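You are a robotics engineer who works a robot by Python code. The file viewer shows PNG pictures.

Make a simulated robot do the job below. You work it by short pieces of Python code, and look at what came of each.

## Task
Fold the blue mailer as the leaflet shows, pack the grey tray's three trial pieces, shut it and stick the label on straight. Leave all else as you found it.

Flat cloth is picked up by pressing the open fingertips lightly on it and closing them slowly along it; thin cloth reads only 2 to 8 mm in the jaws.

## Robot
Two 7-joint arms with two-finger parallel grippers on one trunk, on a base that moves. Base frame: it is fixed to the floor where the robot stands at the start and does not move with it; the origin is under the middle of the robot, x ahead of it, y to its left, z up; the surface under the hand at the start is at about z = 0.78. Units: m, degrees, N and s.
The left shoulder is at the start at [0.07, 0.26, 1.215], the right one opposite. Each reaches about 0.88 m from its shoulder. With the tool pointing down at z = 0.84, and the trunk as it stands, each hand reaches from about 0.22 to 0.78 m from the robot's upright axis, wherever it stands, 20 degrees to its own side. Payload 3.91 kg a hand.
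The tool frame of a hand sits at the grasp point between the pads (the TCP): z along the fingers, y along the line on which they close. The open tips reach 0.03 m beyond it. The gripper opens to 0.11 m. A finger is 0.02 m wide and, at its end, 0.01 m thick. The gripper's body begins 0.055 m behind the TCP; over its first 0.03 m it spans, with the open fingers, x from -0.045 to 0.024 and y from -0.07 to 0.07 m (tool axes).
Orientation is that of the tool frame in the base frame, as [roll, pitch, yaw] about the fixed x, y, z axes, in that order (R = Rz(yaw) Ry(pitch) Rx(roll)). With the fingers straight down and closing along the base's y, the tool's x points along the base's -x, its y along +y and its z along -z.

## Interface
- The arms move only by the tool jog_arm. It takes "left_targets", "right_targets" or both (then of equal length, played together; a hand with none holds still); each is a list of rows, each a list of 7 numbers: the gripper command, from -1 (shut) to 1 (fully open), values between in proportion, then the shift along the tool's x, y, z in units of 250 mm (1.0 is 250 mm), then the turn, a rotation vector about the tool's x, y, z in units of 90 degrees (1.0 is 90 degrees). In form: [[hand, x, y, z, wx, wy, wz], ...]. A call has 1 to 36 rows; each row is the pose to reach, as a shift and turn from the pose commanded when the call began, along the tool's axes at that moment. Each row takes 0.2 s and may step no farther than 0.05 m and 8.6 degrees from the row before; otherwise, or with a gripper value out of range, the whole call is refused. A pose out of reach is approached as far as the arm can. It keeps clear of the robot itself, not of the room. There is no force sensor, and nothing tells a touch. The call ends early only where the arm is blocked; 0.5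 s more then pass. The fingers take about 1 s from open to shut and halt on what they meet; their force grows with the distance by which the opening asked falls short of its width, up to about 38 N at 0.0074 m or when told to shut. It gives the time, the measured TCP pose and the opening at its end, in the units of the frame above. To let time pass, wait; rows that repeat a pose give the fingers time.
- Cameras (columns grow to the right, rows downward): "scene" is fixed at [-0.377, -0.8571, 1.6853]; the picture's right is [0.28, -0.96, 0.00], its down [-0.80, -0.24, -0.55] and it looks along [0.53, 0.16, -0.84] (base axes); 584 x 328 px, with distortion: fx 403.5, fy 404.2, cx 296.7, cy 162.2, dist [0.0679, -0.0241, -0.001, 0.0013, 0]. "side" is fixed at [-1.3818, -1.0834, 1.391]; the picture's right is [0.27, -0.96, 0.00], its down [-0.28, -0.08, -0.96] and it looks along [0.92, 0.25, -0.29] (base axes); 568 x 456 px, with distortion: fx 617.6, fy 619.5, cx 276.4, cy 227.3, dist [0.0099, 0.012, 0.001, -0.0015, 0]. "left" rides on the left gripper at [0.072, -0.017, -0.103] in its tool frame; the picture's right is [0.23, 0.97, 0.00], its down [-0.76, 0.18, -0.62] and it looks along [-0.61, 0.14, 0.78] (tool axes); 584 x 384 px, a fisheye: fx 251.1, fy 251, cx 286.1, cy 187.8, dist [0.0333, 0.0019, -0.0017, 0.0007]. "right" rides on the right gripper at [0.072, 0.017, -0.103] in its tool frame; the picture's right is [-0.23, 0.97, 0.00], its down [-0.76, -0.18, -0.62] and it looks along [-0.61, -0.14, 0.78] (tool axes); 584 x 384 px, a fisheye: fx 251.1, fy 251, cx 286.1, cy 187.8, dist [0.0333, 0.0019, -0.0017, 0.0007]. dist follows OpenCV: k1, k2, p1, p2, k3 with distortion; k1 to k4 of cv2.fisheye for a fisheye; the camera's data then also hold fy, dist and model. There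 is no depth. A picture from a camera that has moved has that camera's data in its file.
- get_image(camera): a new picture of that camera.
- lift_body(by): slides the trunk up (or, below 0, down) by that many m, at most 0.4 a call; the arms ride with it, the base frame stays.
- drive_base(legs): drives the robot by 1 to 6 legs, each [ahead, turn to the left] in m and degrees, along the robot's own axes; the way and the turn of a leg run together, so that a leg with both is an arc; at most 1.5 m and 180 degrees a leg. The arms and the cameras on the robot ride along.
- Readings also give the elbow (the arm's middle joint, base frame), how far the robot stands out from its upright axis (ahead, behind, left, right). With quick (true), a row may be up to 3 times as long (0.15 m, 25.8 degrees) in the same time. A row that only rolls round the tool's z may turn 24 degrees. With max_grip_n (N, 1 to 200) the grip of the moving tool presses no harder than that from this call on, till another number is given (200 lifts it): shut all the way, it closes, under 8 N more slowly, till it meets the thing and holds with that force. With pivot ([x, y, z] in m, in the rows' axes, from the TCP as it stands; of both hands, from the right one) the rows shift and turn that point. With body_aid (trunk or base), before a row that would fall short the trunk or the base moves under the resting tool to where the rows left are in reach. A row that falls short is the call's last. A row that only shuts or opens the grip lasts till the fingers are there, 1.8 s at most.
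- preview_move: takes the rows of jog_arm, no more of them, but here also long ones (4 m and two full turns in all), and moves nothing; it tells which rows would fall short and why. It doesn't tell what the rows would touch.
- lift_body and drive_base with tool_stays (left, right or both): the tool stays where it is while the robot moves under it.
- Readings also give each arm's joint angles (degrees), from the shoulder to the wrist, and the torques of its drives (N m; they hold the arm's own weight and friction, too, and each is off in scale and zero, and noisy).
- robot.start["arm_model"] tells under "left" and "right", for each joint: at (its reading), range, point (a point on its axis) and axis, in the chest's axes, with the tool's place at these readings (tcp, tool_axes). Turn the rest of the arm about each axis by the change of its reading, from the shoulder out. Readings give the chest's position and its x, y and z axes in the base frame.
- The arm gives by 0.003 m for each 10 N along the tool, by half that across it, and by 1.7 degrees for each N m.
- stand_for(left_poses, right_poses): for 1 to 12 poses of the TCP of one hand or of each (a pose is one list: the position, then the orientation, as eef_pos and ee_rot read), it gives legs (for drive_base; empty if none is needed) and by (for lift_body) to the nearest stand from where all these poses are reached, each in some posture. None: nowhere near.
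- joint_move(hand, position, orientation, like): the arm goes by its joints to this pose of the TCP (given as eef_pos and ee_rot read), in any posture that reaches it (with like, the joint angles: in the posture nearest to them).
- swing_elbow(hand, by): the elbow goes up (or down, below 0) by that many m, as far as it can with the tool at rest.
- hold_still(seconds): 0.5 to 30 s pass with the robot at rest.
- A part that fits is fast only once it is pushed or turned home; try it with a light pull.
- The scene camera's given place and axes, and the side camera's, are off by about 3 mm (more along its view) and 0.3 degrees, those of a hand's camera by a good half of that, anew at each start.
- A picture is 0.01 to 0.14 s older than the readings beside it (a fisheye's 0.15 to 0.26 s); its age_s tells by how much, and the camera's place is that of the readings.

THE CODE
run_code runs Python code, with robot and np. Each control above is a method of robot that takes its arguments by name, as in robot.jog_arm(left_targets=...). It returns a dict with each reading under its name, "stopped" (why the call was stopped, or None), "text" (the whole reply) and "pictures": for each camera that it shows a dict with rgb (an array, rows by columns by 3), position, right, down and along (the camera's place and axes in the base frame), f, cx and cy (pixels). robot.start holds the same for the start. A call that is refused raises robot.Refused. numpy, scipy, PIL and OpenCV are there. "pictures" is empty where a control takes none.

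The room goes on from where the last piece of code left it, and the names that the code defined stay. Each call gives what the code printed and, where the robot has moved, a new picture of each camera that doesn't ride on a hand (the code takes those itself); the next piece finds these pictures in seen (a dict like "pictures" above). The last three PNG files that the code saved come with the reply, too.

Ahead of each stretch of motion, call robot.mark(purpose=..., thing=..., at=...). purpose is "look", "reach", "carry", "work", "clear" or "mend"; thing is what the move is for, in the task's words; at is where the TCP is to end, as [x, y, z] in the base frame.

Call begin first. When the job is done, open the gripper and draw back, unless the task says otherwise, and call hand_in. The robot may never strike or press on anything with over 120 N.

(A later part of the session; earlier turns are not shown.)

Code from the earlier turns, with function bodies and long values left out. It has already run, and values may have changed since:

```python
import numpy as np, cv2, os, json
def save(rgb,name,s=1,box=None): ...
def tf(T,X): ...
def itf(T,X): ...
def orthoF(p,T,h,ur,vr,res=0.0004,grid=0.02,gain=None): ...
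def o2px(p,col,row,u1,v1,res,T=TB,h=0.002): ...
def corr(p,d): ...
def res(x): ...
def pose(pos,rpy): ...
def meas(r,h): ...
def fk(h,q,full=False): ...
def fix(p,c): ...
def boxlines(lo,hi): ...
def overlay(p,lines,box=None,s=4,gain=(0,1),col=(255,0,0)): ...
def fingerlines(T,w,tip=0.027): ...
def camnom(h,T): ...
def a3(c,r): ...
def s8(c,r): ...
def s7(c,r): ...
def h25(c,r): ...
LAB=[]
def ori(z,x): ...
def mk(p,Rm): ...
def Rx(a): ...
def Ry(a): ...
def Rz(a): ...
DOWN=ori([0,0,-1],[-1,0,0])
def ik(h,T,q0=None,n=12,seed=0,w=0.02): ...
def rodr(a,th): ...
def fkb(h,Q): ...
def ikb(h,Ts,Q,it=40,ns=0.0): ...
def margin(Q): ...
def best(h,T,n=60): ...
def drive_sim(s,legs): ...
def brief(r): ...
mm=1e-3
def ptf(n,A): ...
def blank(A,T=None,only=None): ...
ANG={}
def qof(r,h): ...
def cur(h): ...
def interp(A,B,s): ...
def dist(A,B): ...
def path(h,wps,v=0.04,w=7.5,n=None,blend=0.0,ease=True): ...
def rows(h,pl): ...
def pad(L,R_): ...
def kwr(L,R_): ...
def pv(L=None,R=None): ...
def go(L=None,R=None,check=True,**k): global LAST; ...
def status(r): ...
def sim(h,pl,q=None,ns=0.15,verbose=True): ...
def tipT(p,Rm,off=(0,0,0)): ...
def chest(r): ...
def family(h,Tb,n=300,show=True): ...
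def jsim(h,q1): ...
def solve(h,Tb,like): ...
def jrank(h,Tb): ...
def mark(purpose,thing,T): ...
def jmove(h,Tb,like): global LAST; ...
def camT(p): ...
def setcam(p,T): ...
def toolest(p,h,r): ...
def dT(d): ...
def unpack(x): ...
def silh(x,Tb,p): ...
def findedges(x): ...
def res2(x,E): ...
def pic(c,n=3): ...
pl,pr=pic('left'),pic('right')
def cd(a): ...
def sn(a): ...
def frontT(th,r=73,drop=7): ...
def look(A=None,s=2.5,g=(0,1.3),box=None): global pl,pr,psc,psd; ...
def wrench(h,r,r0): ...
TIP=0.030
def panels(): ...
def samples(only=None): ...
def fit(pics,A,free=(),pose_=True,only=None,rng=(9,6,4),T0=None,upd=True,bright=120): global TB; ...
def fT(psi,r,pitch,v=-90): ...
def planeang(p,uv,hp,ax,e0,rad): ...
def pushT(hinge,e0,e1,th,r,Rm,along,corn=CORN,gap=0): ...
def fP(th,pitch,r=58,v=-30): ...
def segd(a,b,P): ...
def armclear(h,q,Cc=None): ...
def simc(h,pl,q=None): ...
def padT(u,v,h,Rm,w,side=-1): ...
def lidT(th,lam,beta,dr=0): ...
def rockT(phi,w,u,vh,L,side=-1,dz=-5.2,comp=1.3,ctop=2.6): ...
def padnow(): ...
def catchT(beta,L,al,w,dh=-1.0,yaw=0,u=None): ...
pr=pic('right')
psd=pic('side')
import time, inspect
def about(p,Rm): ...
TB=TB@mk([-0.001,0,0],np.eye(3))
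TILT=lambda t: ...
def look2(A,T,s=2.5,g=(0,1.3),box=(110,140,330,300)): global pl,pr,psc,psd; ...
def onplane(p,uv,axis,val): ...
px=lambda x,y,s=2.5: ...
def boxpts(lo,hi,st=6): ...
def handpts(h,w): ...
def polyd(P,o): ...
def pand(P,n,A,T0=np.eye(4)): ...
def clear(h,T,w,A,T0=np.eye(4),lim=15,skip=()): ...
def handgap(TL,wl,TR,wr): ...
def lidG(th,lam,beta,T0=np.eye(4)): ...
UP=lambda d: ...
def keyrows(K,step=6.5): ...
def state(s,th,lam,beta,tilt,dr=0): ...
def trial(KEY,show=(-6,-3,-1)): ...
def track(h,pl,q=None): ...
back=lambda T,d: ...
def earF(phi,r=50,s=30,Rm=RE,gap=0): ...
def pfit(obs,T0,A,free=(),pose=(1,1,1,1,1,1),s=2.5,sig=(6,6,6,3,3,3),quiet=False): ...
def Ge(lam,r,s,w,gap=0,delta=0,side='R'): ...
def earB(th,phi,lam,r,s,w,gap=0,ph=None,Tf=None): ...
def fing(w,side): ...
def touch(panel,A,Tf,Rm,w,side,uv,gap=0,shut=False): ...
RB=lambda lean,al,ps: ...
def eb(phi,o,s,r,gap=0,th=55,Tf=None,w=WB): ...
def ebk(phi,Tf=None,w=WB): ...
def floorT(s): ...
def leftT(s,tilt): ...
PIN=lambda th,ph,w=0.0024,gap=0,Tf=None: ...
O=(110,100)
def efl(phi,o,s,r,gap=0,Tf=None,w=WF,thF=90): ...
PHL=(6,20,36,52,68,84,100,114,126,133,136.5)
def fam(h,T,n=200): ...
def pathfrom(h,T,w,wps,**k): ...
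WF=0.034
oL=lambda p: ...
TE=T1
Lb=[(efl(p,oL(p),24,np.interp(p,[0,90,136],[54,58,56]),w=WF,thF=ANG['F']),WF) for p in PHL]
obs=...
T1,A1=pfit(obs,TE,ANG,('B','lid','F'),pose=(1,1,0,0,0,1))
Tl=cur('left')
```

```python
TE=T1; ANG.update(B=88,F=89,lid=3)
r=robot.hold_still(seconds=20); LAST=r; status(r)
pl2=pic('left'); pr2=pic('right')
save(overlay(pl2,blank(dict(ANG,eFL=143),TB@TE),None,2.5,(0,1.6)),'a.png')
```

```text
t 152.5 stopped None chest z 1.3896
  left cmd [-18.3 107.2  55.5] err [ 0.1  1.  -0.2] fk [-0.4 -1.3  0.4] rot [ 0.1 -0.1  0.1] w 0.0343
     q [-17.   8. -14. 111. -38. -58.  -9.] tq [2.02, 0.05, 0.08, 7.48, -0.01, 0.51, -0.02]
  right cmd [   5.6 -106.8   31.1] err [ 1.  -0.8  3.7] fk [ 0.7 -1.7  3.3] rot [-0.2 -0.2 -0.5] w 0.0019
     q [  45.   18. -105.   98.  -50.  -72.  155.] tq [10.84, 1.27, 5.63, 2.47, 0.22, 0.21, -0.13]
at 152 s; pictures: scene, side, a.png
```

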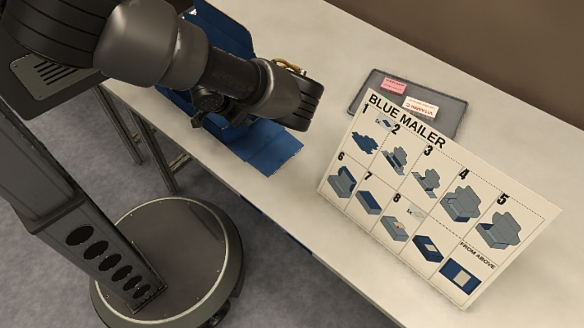

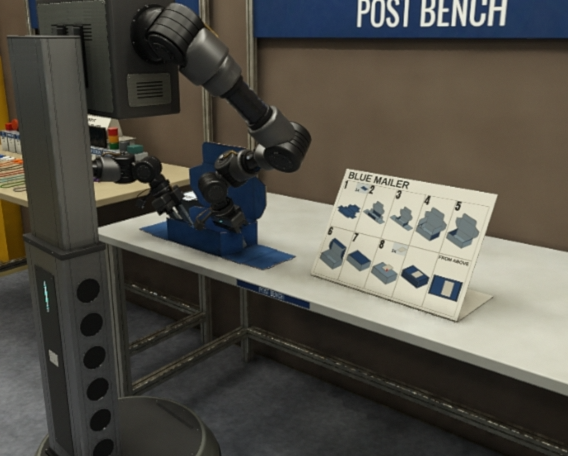

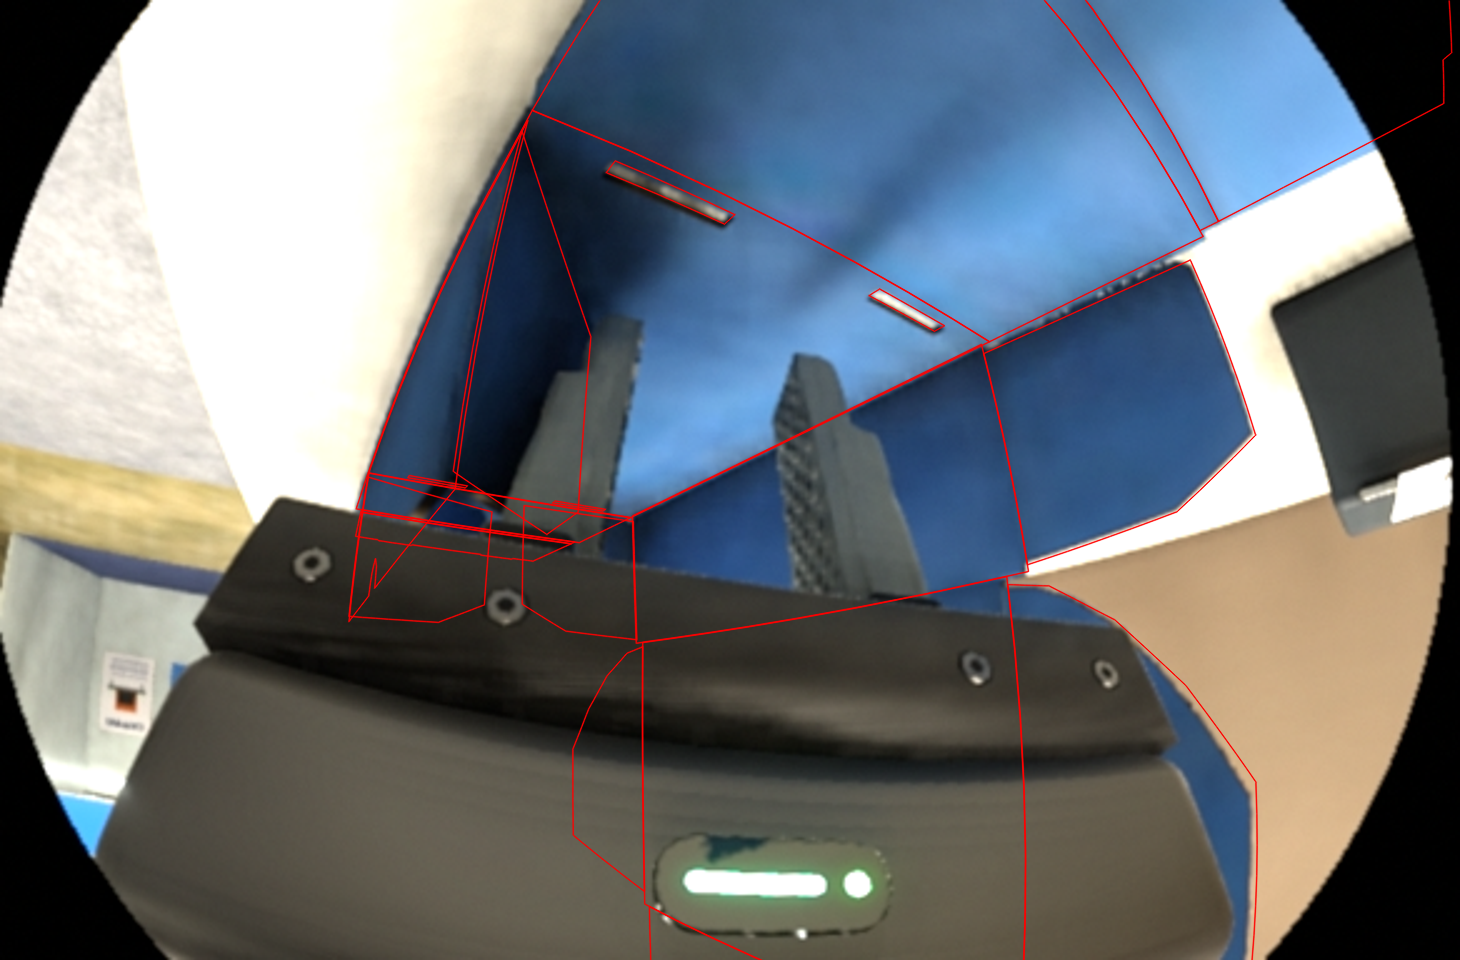

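```python
from scipy.optimize import minimize
def chain(c):
    a=np.cumsum(np.radians(c)); d=np.c_[-np.cos(a),np.sin(a)]; n=np.c_[np.sin(a),np.cos(a)]
    P=[np.array([0,2.2])]
    for L_,dd in zip((76,6,76.5),d): P.append(P[-1]+L_*dd)
    return np.array(P),d,n
SS_=np.r_[np.linspace(8,76,18)],np.array([0,3,6.]),np.linspace(0,76.5,20)
def cardpts(c):
    P,d,n=chain(c); return np.vstack([P[i]+SS_[i][:,None]*d[i]-1.9*n[i] for i in range(3)]+[P[3:4]+0.5*n[2]])
def hand2(U,al,w):
    z=np.array([sn(al),-cd(al)]); m=np.array([cd(al),sn(al)]); C=np.array(U)-m*w/2
    B=[(w/2,w/2+9.5,0,28),(w/2,w/2+14,28,84),(-w/2-9.5,-w/2,0,28),(-w/2-14,-w/2,28,84),(-max(52,w/2+15),max(52,w/2+15),84,130)]
    return C,m,z,B
def contacts(c,H):
    """list of (depth, card anchor (panel, s, off), normal on the card)"""
    C,m,z,B=H; P,d,n=chain(c); out=[]
    for bi,(y0,y1,z0,z1) in enumerate(B):
        for ci,(y,zz) in enumerate(((y0,z0),(y1,z0))):
            X=C+m*y-z*zz
            for i,L_ in enumerate((76,6,76.5)):
                s=(X-P[i])@d[i]; e=(X-P[i])@n[i]+1.9
                if -0.5<s<L_+0.5 and 0<e<6: out.append((('h',bi,ci,i),e,i,s,n[i]))
        for i,s in ((0,76),(2,0),(2,76.5)):
            X=P[i]+s*d[i]-1.9*n[i]; y=(X-C)@m; zz=-(X-C)@z
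            e=np.array([y-y0,y1-y,zz-z0]); 
            if e.min()>0 and zz<z1:
                k=e.argmin(); out.append((('c',bi,i,s),e[k],i,s,[-m,m,z][k]))
    return out
def run2(traj,mu=1.1,model='bil',sub=8,draw=None):
    c=np.zeros(3); cp=np.zeros(3); k=0.13*np.pi/180*1000  # Nmm/deg
    prev=None; log=[]; kc=8.
    for t0,t1 in zip(traj[:-1],traj[1:]):
        for j in range(sub):
            t=np.array(t0)+(np.array(t1)-np.array(t0))*(j+1)/sub; H=hand2(t[:2],t[2],t[3]); c0=c.copy()
            fr=[]
            if prev is not None:
                P,d,n=chain(c0); Hp=prev
                for key,e,i,s,nn in contacts(c0,Hp):
                    X=P[i]+s*d[i]-1.9*n[i]; y=(X-Hp[0])@Hp[1]; zz=(X-Hp[0])@Hp[2]; sg=np.sign(y) if key[1]<4 else 0
                    X2=H[0]+(y+sg*(t[3]-pw)/2)*H[1]+zz*H[2]; fr.append((kc*e,i,s,X2,np.array([-nn[1],nn[0]])))
            def En(x):
                el=x-cp; 
                if model=='bil': E=np.where(np.abs(el)<21,.5*el**2,.5*21**2+21*(np.abs(el)-21)+.21*(np.abs(el)-21)**2).sum()*k*1.6
                else: E=np.where(np.abs(el)<66,.5*el**2,.5*66**2+66*(np.abs(el)-66)).sum()*k
                E*=np.pi/180
                E+=20*max(0,x[0]-91)**2+2*(np.maximum(0,x[1:]-140)**2).sum()+.5*kc*sum(o[1]**2 for o in contacts(x,H))
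                P,d,n=chain(x)
                if P[3][0]>9: E+=.5*kc*max(0,2.8-P[3][1])**2
                for N,i,s,X2,tt in fr: E+=mu*N*np.sqrt(((P[i]+s*d[i]-1.9*n[i]-X2)@tt)**2+0.02)
                return E
            c=minimize(En,c0,method='Nelder-Mead',options=dict(xatol=.01,fatol=1e-4,initial_simplex=c0+np.vstack([np.zeros(3),np.eye(3)*.8]))).x
            if model!='bil': cp=np.clip(cp,c-66,c+66)
            prev=H; pw=t[3]
        ct=contacts(c,H); log.append((t,c.copy(),[(o[0][:2],o[2],round(o[3]),round(kc*o[1],1)) for o in ct]))
    return log
def draw2(log,name='a.png',sc=1.5):
    ims=[]
    for t,c,ct in log:
        im=np.full((int(220*sc),int(300*sc),3),255,np.uint8); f=lambda X:np.round(np.c_[(X[:,0]+210)*sc,(200-X[:,1])*sc]).astype(np.int32)
        cv2.polylines(im,[f(np.vstack([[90,2.2],chain(c)[0]]))],False,(0,60,200),2)
        C,m,z,B=hand2(t[:2],t[2],t[3])
        for y0,y1,z0,z1 in B: cv2.polylines(im,[f(np.array([C+m*y-z*zz for y,zz in((y0,z0),(y1,z0),(y1,z1),(y0,z1))]))],True,(0,0,0),1)
        cv2.putText(im,str(c.round().astype(int)),(5,14),0,.45,(200,0,0),1); ims.append(im)
    while len(ims)%4: ims.append(np.full_like(ims[0],255))
    save(np.vstack([np.hstack(ims[i:i+4]) for i in range(0,len(ims),4)]),name)
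TRJ=[(-142,-14,55,10),(-138,20,55,12),(-125,55,55,20),(-100,82,55,35),(-65,98,55,50),(-28,104,55,60),(5,102,55,66),(30,97,53,70),(48,86,48,75),(54,66,36,69),(48,46,24,55),(32,28,11,35),(17,19,3,19),(8,16,-2,10)]
t_=time.time(); log=run2(TRJ,1.1,'pl'); print(time.time()-t_)
for t,c,ct in log: print(t.round(),c.round(),ct)
draw2(log)
```

```text
3.053197145462036
[-138.   20.   55.   12.] [11.  1. -0.] [(('h', 0), 2, 53, np.float64(1.2)), (('c', 0), 2, 76, np.float64(1.0))]
[-125.   55.   55.   20.] [26. -1. -2.] []
[-100.   82.   55.   35.] [32. 11.  9.] [(('h', 0), 2, 47, np.float64(0.8)), (('c', 1), 2, 76, np.float64(0.0))]
[-65.  98.  55.  50.] [29. 26. 25.] [(('c', 1), 2, 76, np.float64(0.9))]
[-28. 104.  55.  60.] [39. 35. 30.] [(('c', 1), 2, 76, np.float64(1.5)), (('h', 2), 1, 6, np.float64(2.3))]
[  5. 102.  55.  66.] [56. 33. 32.] [(('h', 1), 2, 67, np.float64(1.1)), (('h', 2), 0, 56, np.float64(1.7))]
[30. 97. 53. 70.] [75. 29. 27.] [(('h', 1), 2, 42, np.float64(1.6)), (('h', 2), 0, 41, np.float64(3.0))]
[48. 86. 48. 75.] [88. 29. 27.] [(('h', 1), 2, 34, np.float64(1.9)), (('h', 2), 0, 28, np.float64(4.8))]
[54. 66. 36. 69.] [90. 44. 38.] [(('h', 1), 2, 34, np.float64(2.6)), (('h', 2), 0, 23, np.float64(0.8))]
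[48. 46. 24. 55.] [89. 59. 51.] [(('h', 1), 2, 34, np.float64(3.4)), (('h', 2), 0, 21, np.float64(0.6))]
[32. 28. 11. 35.] [86. 82. 57.] [(('h', 1), 2, 35, np.float64(3.7)), (('h', 2), 0, 19, np.float64(6.4))]
[17. 19.  3. 19.] [87. 82. 75.] [(('h', 1), 2, 35, np.float64(28.4)), (('h', 2), 0, 16, np.float64(7.0)), (('h', 3), 0, 44, np.float64(8.8)), (('c', 3), 0, 76, np.float64(10.8))]
[ 8. 16. -2. 10.] [91. 77. 80.] [(('h', 1), 2, 39, np.float64(3.7)), (('h', 3), 0, 42, np.float64(1.0)), (('c', 3), 0, 76, np.float64(5.6))]
at 152 s; pictures: a.png
```

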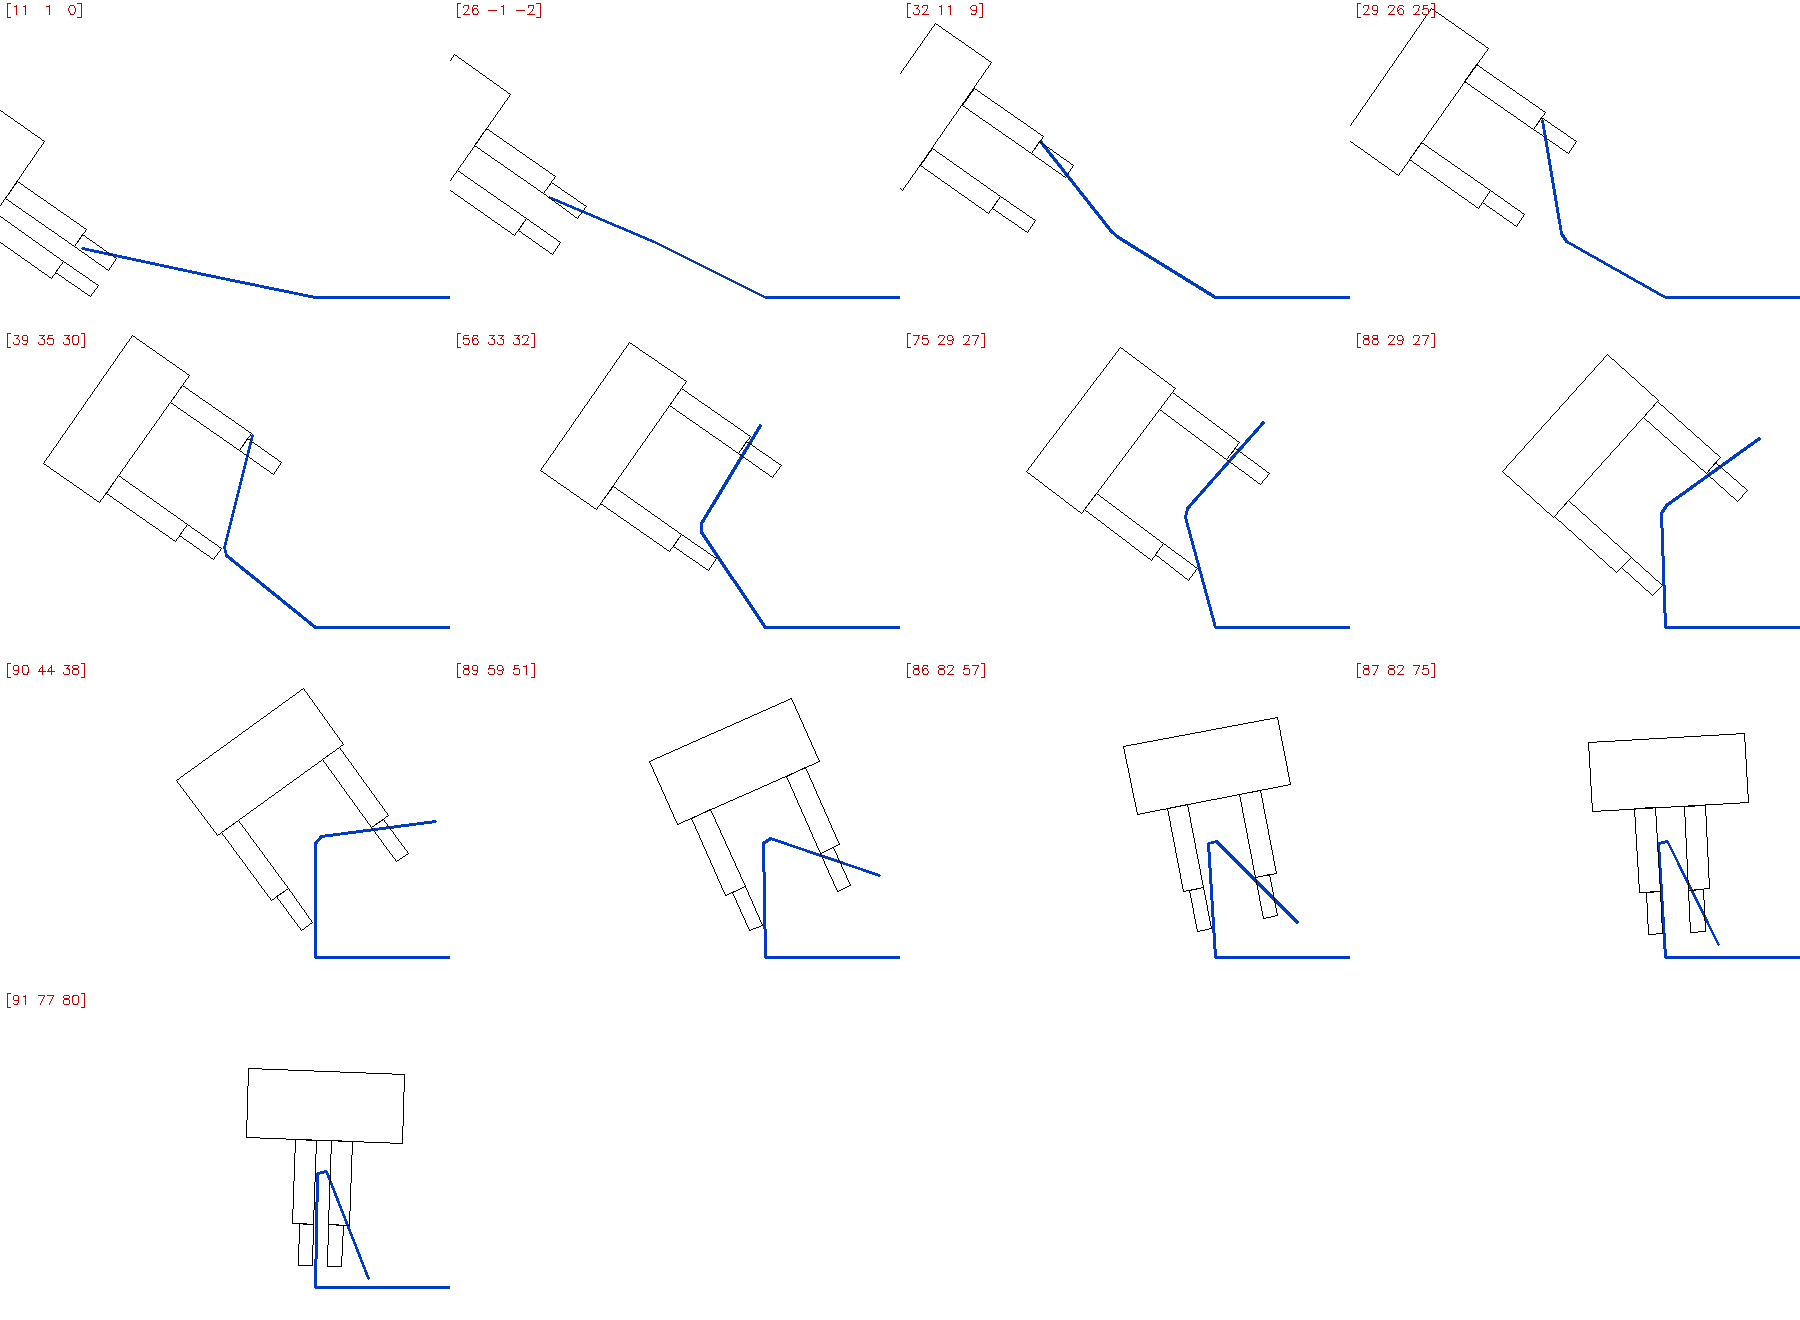

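```python
src=inspect.getsource(run2).replace("for j in range(sub):","sub=int(np.ceil(max(np.hypot(t1[0]-t0[0],t1[1]-t0[1])+abs(t1[3]-t0[3])+abs(t1[2]-t0[2]),1)/0.7))\n        for j in range(sub):")
exec(src); RUN2SRC=src
TRJ=[(-140,-24,55,10),(-134,20,55,12),(-121,52,55,20),(-100,80,55,35),(-65,98,55,50),(-28,104,55,60),(5,102,55,66),(30,97,53,70),(48,86,48,75),(54,66,36,69),(48,46,24,55),(32,28,11,35),(17,19,3,19),(8,16,-2,10)]
t_=time.time(); log=run2(TRJ,1.1,'pl'); print(time.time()-t_)
for t,c,ct in log: print(t.round(),c.round(),[(o[0],o[1],o[2],float(o[3])) for o in ct])
draw2(log)
```

```text
14.59658169746399
[-134.   20.   55.   12.] [12.  6.  6.] [(('c', 1), 2, 76, 0.1)]
[-121.   52.   55.   20.] [21. 10.  9.] [(('h', 1), 2, 76, 0.2), (('c', 1), 2, 76, 0.0)]
[-100.   80.   55.   35.] [33. 13. 12.] [(('h', 0), 2, 48, 0.5)]
[-65.  98.  55.  50.] [45. 23. 20.] [(('h', 0), 2, 44, 1.0)]
[-28. 104.  55.  60.] [58. 32. 28.] [(('h', 0), 2, 43, 1.5)]
[  5. 102.  55.  66.] [72. 38. 33.] [(('h', 0), 2, 34, 2.2)]
[30. 97. 53. 70.] [86. 39. 34.] [(('h', 0), 2, 35, 2.2)]
[48. 86. 48. 75.] [91. 47. 39.] [(('h', 0), 2, 42, 2.0)]
[54. 66. 36. 69.] [91. 58. 50.] [(('h', 0), 2, 50, 2.2)]
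[48. 46. 24. 55.] [88. 71. 60.] [(('h', 0), 2, 56, 2.4), (('h', 2), 0, 21, 1.8)]
[32. 28. 11. 35.] [86. 92. 62.] [(('h', 0), 2, 59, 2.4), (('h', 2), 0, 19, 7.3)]
[17. 19.  3. 19.] [ 88. 104.  66.] [(('h', 0), 2, 60, 3.6), (('h', 2), 0, 16, 4.9), (('h', 3), 0, 44, 2.8), (('c', 3), 0, 76, 0.4)]
[ 8. 16. -2. 10.] [ 91. 100.  79.] [(('h', 0), 2, 61, 2.1), (('h', 3), 0, 42, 0.6), (('c', 3), 0, 76, 4.9)]
at 152 s; pictures: a.png
```

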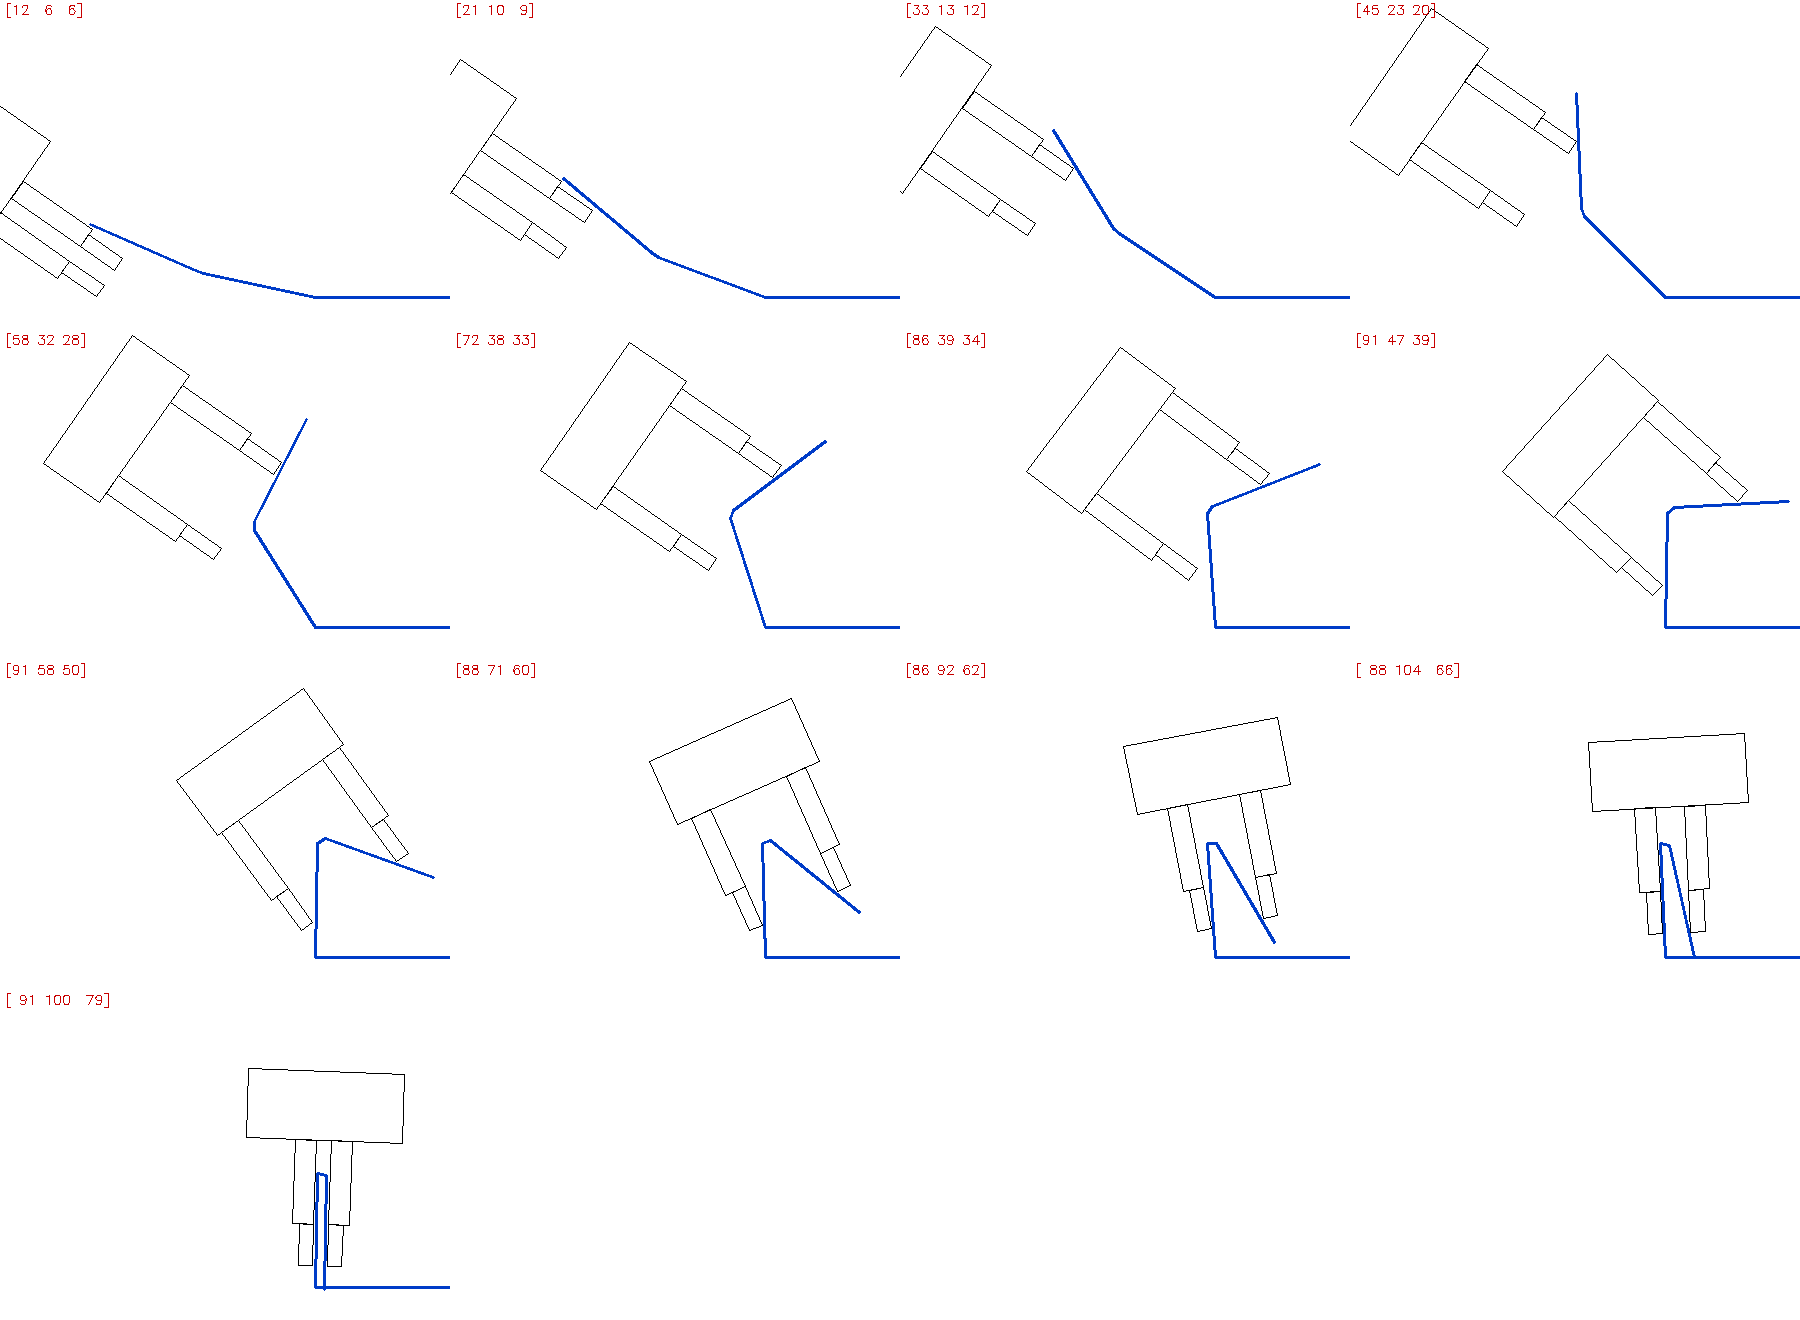

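```python
HOLDC=np.linalg.inv(TE)@cur('right')
def rollT(a): return TE@about([0,-120,0.3],Rx(a))
def ebl(phi,o,s,r,gap=0,Tf=None,thB=89):
    return touch('eBL',dict(ANG,B=thB,eBL=phi),rollT(10) if Tf is None else Tf,RB(*o),0.0,-1,(76.5+s,117+r),gap=gap,shut=True)
KL=np.array([[0,-6,-42,-35,28,55],[45,-12,-38,-25,27,55],[90,-18,-32,-12,26,57],[146,-22,-30,0,26,54]],float)
def eblk(p,**k):
    x=[np.interp(p,KL[:,0],KL[:,j]) for j in range(1,6)]; return ebl(p,x[:3],x[3],x[4],**k)
def sideT(t,sg,Tf,u0=0,lean=0,psi=0):
    """2D fold state (y,h,alpha,w) -> TCP pose; sg=+1 left side, -1 right side; u0 where the tips are"""
    y,h,al,w=t; Rm=Rx(-sg*al)@Ry(lean)@Rz(psi)@DOWN; C=np.array([y,h])-np.array([cd(al),sn(al)])*w/2
    return Tf@tipT([u0,sg*(120-C[0]),C[1]],Rm)
LABB=itf(TB,np.array(LAB)); print((LABB*1e3).round())
for p in (0,20,45,70,90,120,146):
    T=eblk(p); X=np.vstack([tf(T,P) for P in handpts('left',0).values()]); near=X[(X[:,0]>0.11)&(X[:,1]>0.2)]
    print(p,(itf(rollT(10),tf(T,np.array([0,0,TIP])))*1e3).round(),clear('left',T,0,dict(ANG,eBL=p,eFL=88,lid=3),rollT(10),lim=16),'| over label',round(near[:,2].min()*1e3) if len(near) else None,'gap',handgap(T,0,rollT(10)@HOLDC,0))
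R_=path('right',[(rollT(10)@HOLDC,0.0)],n=5); pv(None,R_); track('right',R_)
TRJ=[(-149,-22,55,6),(-146,20,55,8),(-131,58,55,18),(-106,86,55,34),(-68,102,55,50),(-28,105,55,60),(5,103,55,66),(32,97,53,70),(52,84,47,77),(58,62,35,73),(50,42,23,56),(33,27,11,36),(17,20,3,19),(8,18,-2,10)]
for psi in (0,-180):
    W=[(eblk(0),0),(eblk(70),0),(eblk(146),0),(rollT(10)@tipT([0,200,50],RB(-12,-45,psi/2)),0)]
    for i,t in enumerate(TRJ): W.append((sideT(t,1,rollT(np.interp(i,[1,4],[10,0])),np.interp(i,[6,13],[0,20]),np.interp(i,[4,12],[-8,-28]),psi),t[3]*mm))
    print('psi',psi); pv(W,None); track('left',path('left',W))
```

```text
[[117. 297.  74.]
 [117. 220.  73.]
 [232. 221.  76.]
 [230. 298.  76.]]
0 [ 98. 172.  30.] f+/eBL:9.2 f-/eBL:-0.7 body/dL:11.6 | over label 122 gap 239
20 [ 73. 174.  30.] f+/eBL:7.1 f-/eBL:-0.4 body/dL:9.3 | over label 137 gap 234
45 [ 48. 166.  30.] f+/eBL:8.1 f-/eBL:-0.3 | over label 152 gap 221
70 [ 28. 146.  29.] f+/eBL:8.3 f-/eBL:-0.2 | over label None gap 198
90 [ 20. 129.  29.] f+/eBL:7.9 f-/eFL:11.3 f-/eBL:-0 | over label None gap 177
120 [ 23. 100.  29.] f+/eFL:5.9 f+/eBL:6 f-/eFL:4.7 f-/eBL:0.3 | over label None gap 149
146 [36. 79. 29.] f+/eBL:3.5 f-/eBL:0.5 | over label None gap 126
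preview: every row is in reach
right end q [  51.   23. -118.  103.  -18.  -63.  141.] min margin 20 max err 0.0 leaflet min 143 at 1
psi 0
preview: every row is in reach
left end q [  9.  17. -78. 101.  69. -73.  13.] min margin 0 max err 0.6 leaflet min 467 at 28
psi -180
preview: every row is in reach
left end q [  23.   24.  -95.  104.   44.  -81. -126.] min margin 0 max err 0.6 leaflet min 462 at 9
at 152 s; pictures: scene, side
```

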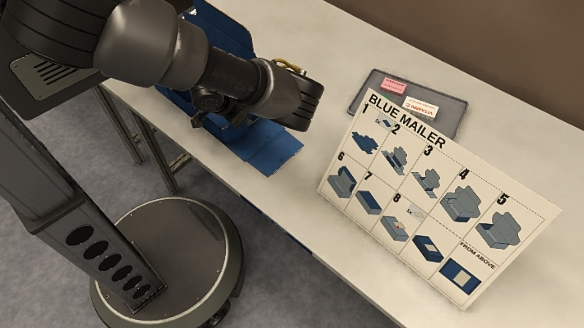

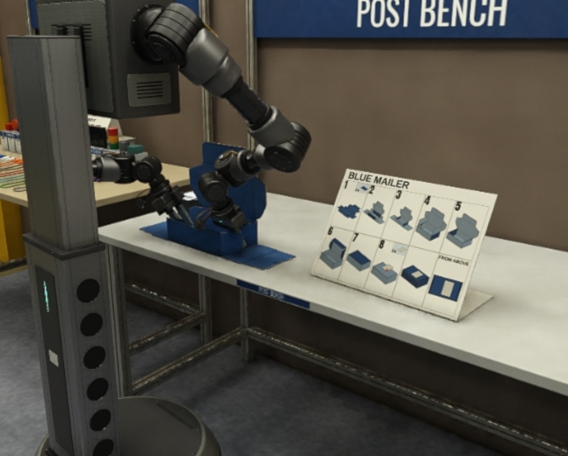

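```python
KL=np.array([[0,-4,-47,-55,28,55],[45,-8,-43,-40,27,55],[90,-12,-36,-20,26,56],[146,-15,-32,-5,26,53]],float)
for p in (0,20,45,70,90,120,146):
    T=eblk(p); X=np.vstack([tf(T,P) for P in handpts('left',0).values()]); near=X[(X[:,0]>0.11)&(X[:,1]>0.2)]
    print(p,clear('left',T,0,dict(ANG,eBL=p,eFL=88,lid=3),rollT(10),lim=18),'| over label',round(near[:,2].min()*1e3) if len(near) else None)
B0=eblk(0,gap=10)
def inv(T): return np.linalg.inv(T)
# left path in the floor frame, then carried by the roll
wps=[(TE@tipT([-8,150,34],RB(-16,-30,-62)),0.022,0.03),(TE@tipT([60,208,40],RB(-8,-42,-58)),0.0,0.04),(TE@tipT([103,205,32],RB(-4,-47,-55)),0.0,0.03),(TE@inv(rollT(10))@B0,0.0,0.02)]
Lf=path('left',wps,blend=0.4); n=len(Lf); RO=np.interp(np.arange(n),[1,n-4],[0,10])
La=[(rollT(a)@inv(TE)@T,w) for (T,w),a in zip(Lf,RO)]; Ra=[(rollT(a)@HOLDC,0.0) for a in RO]
print(n,RO.round(1)); pv(La,Ra); track('left',La)
for i,((T,w),a) in enumerate(zip(La,RO)):
    X=np.vstack([tf(T,P) for P in handpts('left',w).values()]); near=X[(X[:,0]>0.105)&(X[:,1]>0.2)]
    print(i,clear('left',T,w,dict(ANG,eFL=88),rollT(a),lim=14),'| over label',round(near[:,2].min()*1e3) if len(near) else None)
```

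```text
0 f+/eBL:9.9 f-/eBL:0.7 body/dL:15.7 | over label 108
20 f+/eBL:8.3 f+/oL:17.5 f-/eBL:-0.4 | over label 125
45 f+/eBL:8.3 f+/oL:17.6 f-/eBL:-0.3 | over label 149
70 f+/eBL:7.8 f+/oL:17.9 f-/eBL:-0.2 | over label None
90 f+/eBL:7.2 f-/eFL:12.7 f-/eBL:0 | over label None
120 f+/eFL:11.7 f+/eBL:5.3 f-/eFL:8.5 f-/eBL:0.3 | over label None
146 f+/eBL:3.1 f-/eBL:0.5 body/dL:11.1 | over label None
9 [ 0.   0.   2.5  5.   7.5 10.  10.  10.  10. ]
preview: every row is in reach
left end q [ 19.  28. -21.  88. -78. -24.  48.] min margin 0 max err 0.0 leaflet min 508 at 0
0 f+/eFL:-1.1 f-/eFL:-1.2 | over label None
1 f+/eFL:13.3 f-/eFL:-1.2 | over label None
2  | over label None
3  | over label None
4 f+/eBL:13.4 | over label 141
5 f+/eBL:13.5 f-/eBL:7 | over label 113
6  | over label 84
7 f-/eBL:11.6 | over label 101
8 f-/eBL:7.7 | over label 111
at 152 s; pictures: scene, side
```

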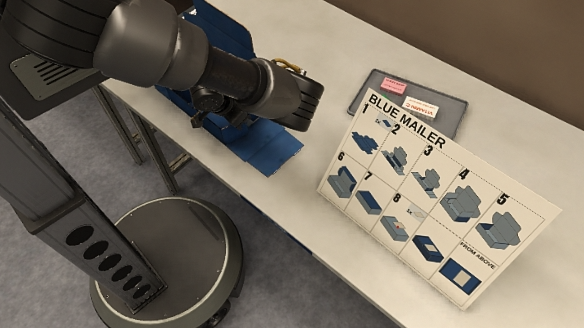

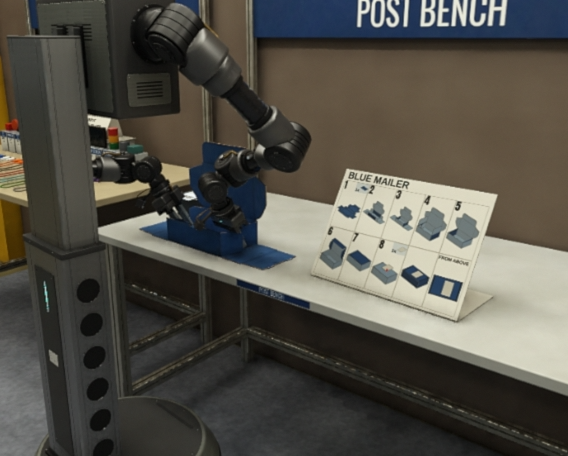

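```python
wps=[(TE@tipT([-8,150,36],RB(-16,-30,-62)),0.022,0.025),(TE@tipT([58,210,46],RB(-8,-42,-58)),0.0,0.03),(TE@tipT([102,207,44],RB(-4,-47,-55)),0.0,0.025),(TE@inv(rollT(10))@B0,0.0,0.018)]
Lf=path('left',wps,blend=0.35); n=len(Lf); RO=np.interp(np.arange(n),[1,n-5],[0,10])
La=[(rollT(a)@inv(TE)@T,w) for (T,w),a in zip(Lf,RO)]; Ra=[(rollT(a)@HOLDC,0.0) for a in RO]
print(n,RO.round(1))
for i,((T,w),a) in enumerate(zip(La,RO)):
    X=np.vstack([tf(T,P) for P in handpts('left',w).values()]); near=X[(X[:,0]>0.105)&(X[:,1]>0.2)]
    if i>3: print(i,clear('left',T,w,dict(ANG,eFL=88),rollT(a),lim=14),'| over label',round(near[:,2].min()*1e3) if len(near) else None)
mark('reach','mailer back left ear',B0)
r=go(La,Ra)
ANG.update(eFL=88)
look2(ANG,TB@rollT(10),box=(110,100,330,300))
```

```text
11 [ 0.  0.  2.  4.  6.  8. 10. 10. 10. 10. 10.]
4  | over label None
5  | over label 159
6 f+/eBL:13.2 f-/eBL:12.3 | over label 148
7  | over label 92
8 f-/eBL:12.9 | over label 98
9 f-/eBL:11.2 | over label 104
10 f-/eBL:7.7 | over label 111
preview: every row is in reach
t 155.2 stopped None chest z 1.3887
  !! ["left joints allow a turn about the tool's z of: [240.0, -120.0]", "right joints allow a turn about the tool's z of: [170.0, -350.0]"]
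  left cmd [114.3 177.1 103.9] err [-0.2  1.   0.3] fk [-0.1 -0.3  0.2] rot [0.  0.1 0. ] w 0.0
     q [ 23.  35. -36.  90. -68. -17.  54.] tq [14.57, 7.61, 5.79, 5.71, 0.51, 0.44, 0.03]
  right cmd [   5.4 -112.4   33. ] err [ 0.5 -0.2  2.8] fk [ 0.9 -1.3  3.3] rot [-0.8 -0.3 -0.1] w 0.0019
     q [  51.   23. -118.  104.  -20.  -65.  142.] tq [10.0, 1.83, 4.97, 3.59, 0.38, 0.62, 0.13]
at 155 s; pictures: scene, side, a.png, b.png, c.png
```

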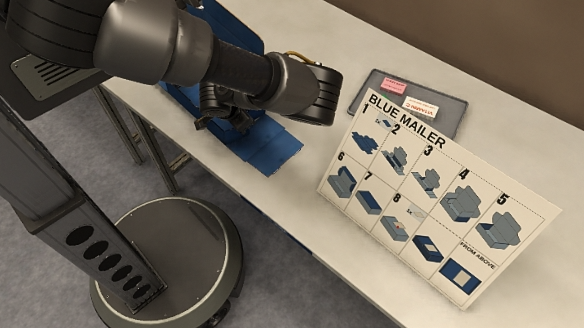

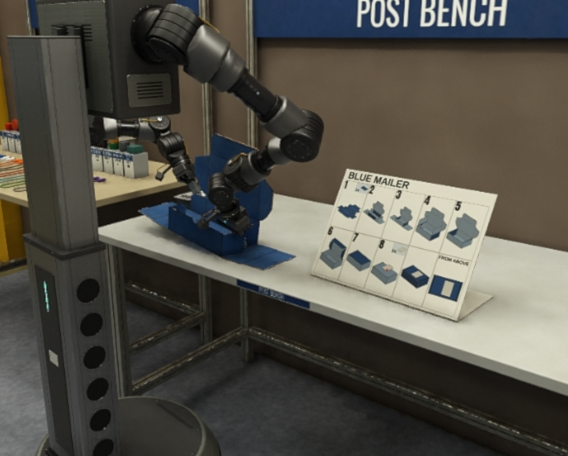

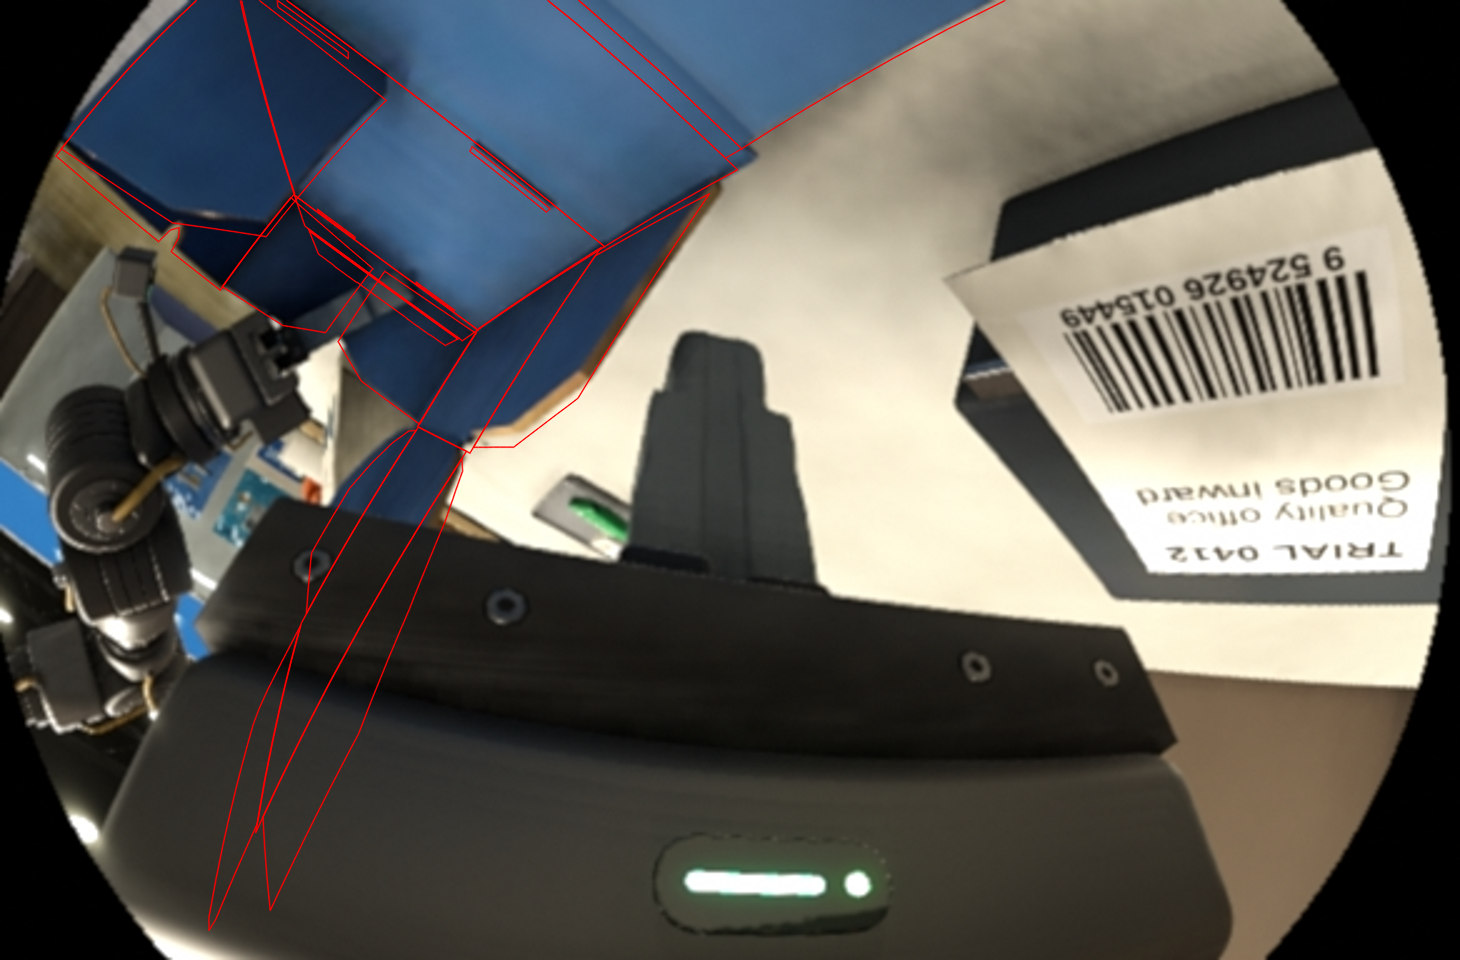

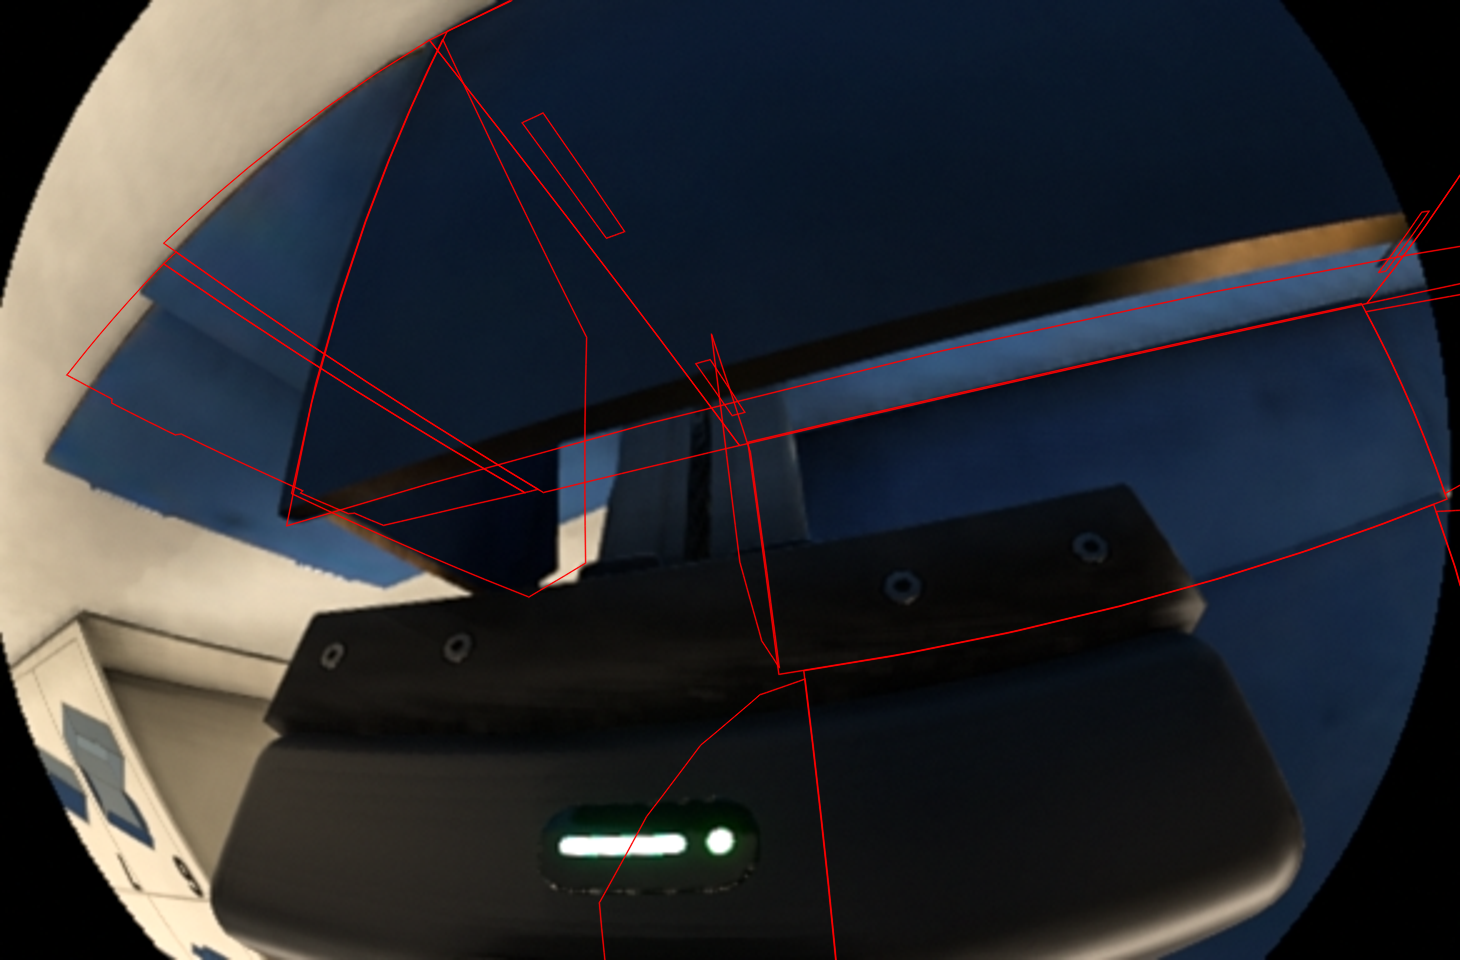

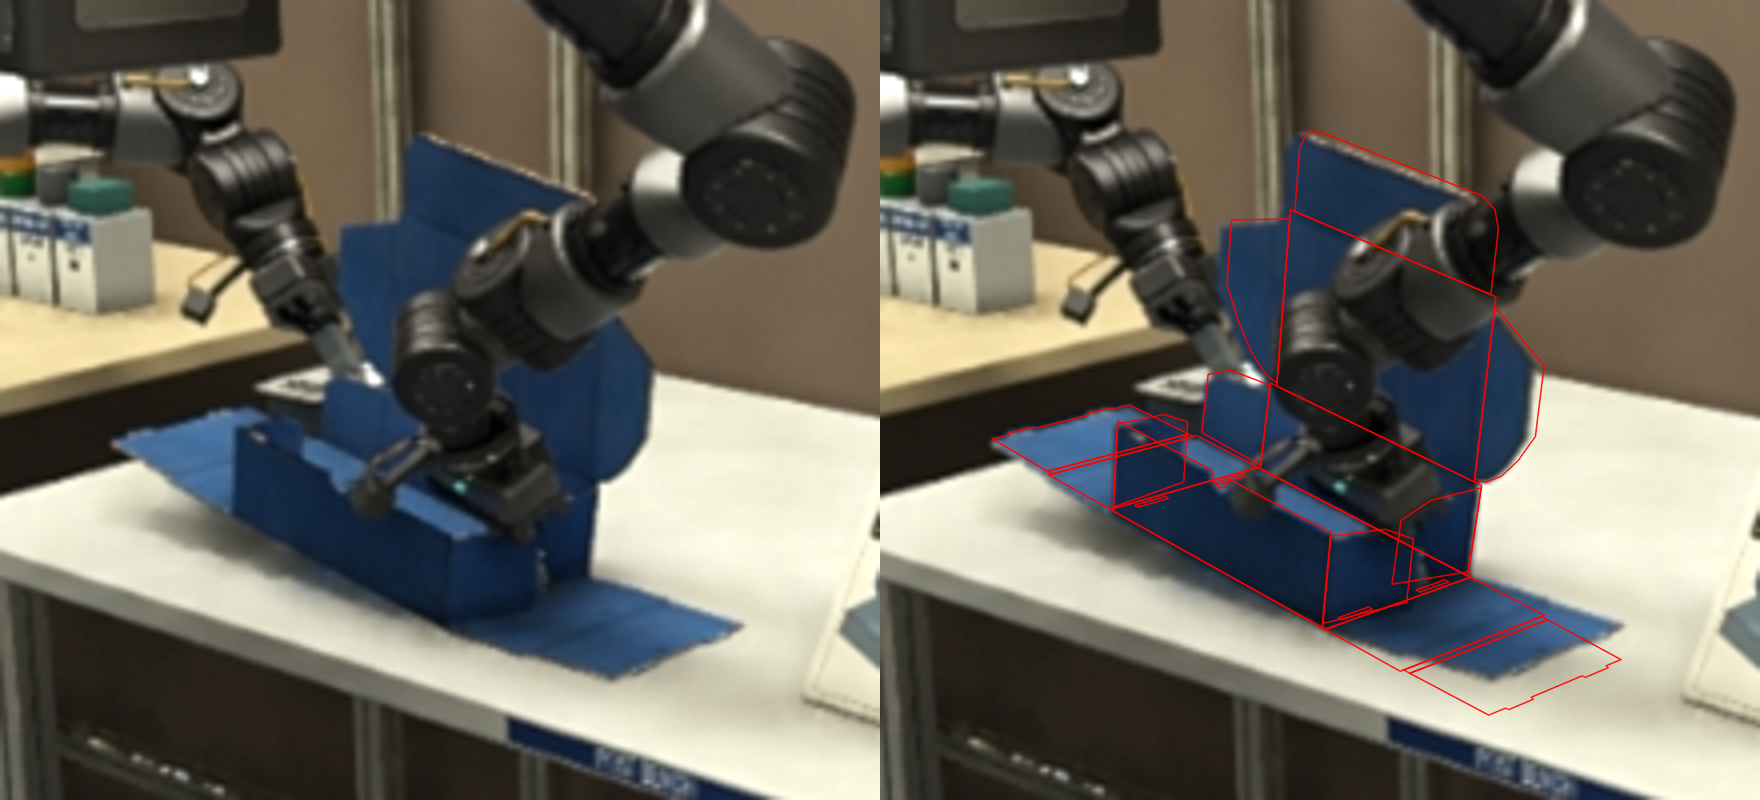

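```python
PL_label=pl
obs=[(pl,'eFL',(-81.8,189.7,0.3),(387,98)),(pl,'eFL',(-133.5,189.7,1.5),(268,220)),(pl,'eFL',(-146,164,1.5),(183,210)),(pl,'base',(40.5,114),(515,175)),(pl,'oL',(76.5,196),(758,154)),(pl,'eBL',(81.8,189.7,1.5),(716,187)),(pl,'eBL',(133.5,189.7,1.5),(583,378)),(pl,'F',(-152,117,1.5),(63,147)),(pl,'base',(76.5,-117),(478,330)),
(psd,'iL',(-70.7,275.7),(112,443),4,O),(psd,'F',(-76.5,119,0.3),(233,512),4,O),(psd,'F',(-152,117,1),(237,427),4,O),(psd,'F',(-152,-117,1),(453,540),4,O),(psd,'dL',(271,175.3),(342,228),4,O),(pr,'F',(-152,-118,0.3),(279,514))]
TR10,A1=pfit(obs,rollT(10),dict(ANG,oL=-1),('B','lid','F','eFL','oL'))
save(overlay(pl,blank(A1,TB@TR10),None,2.5,(0,1.5)),'a.png')
```

```text
shift [ 1.9 -0.8 -2. ] rot [-0.5 -0.2  0.5] sd [1.  0.9 0.5 0.2 0.4 0.4] {'B': (90.3, 1.1), 'lid': (3.1, 2.9), 'F': (88.8, 0.9), 'eFL': (87.8, 3.2), 'oL': (-1.7, 1.0)}
res px [3.7 3.6 2.2 0.6 3.3 1.6 0.6 0.5 1.7 1.6 0.9 0.5 1.4 0.9 0.3]
at 155 s; pictures: a.png
```

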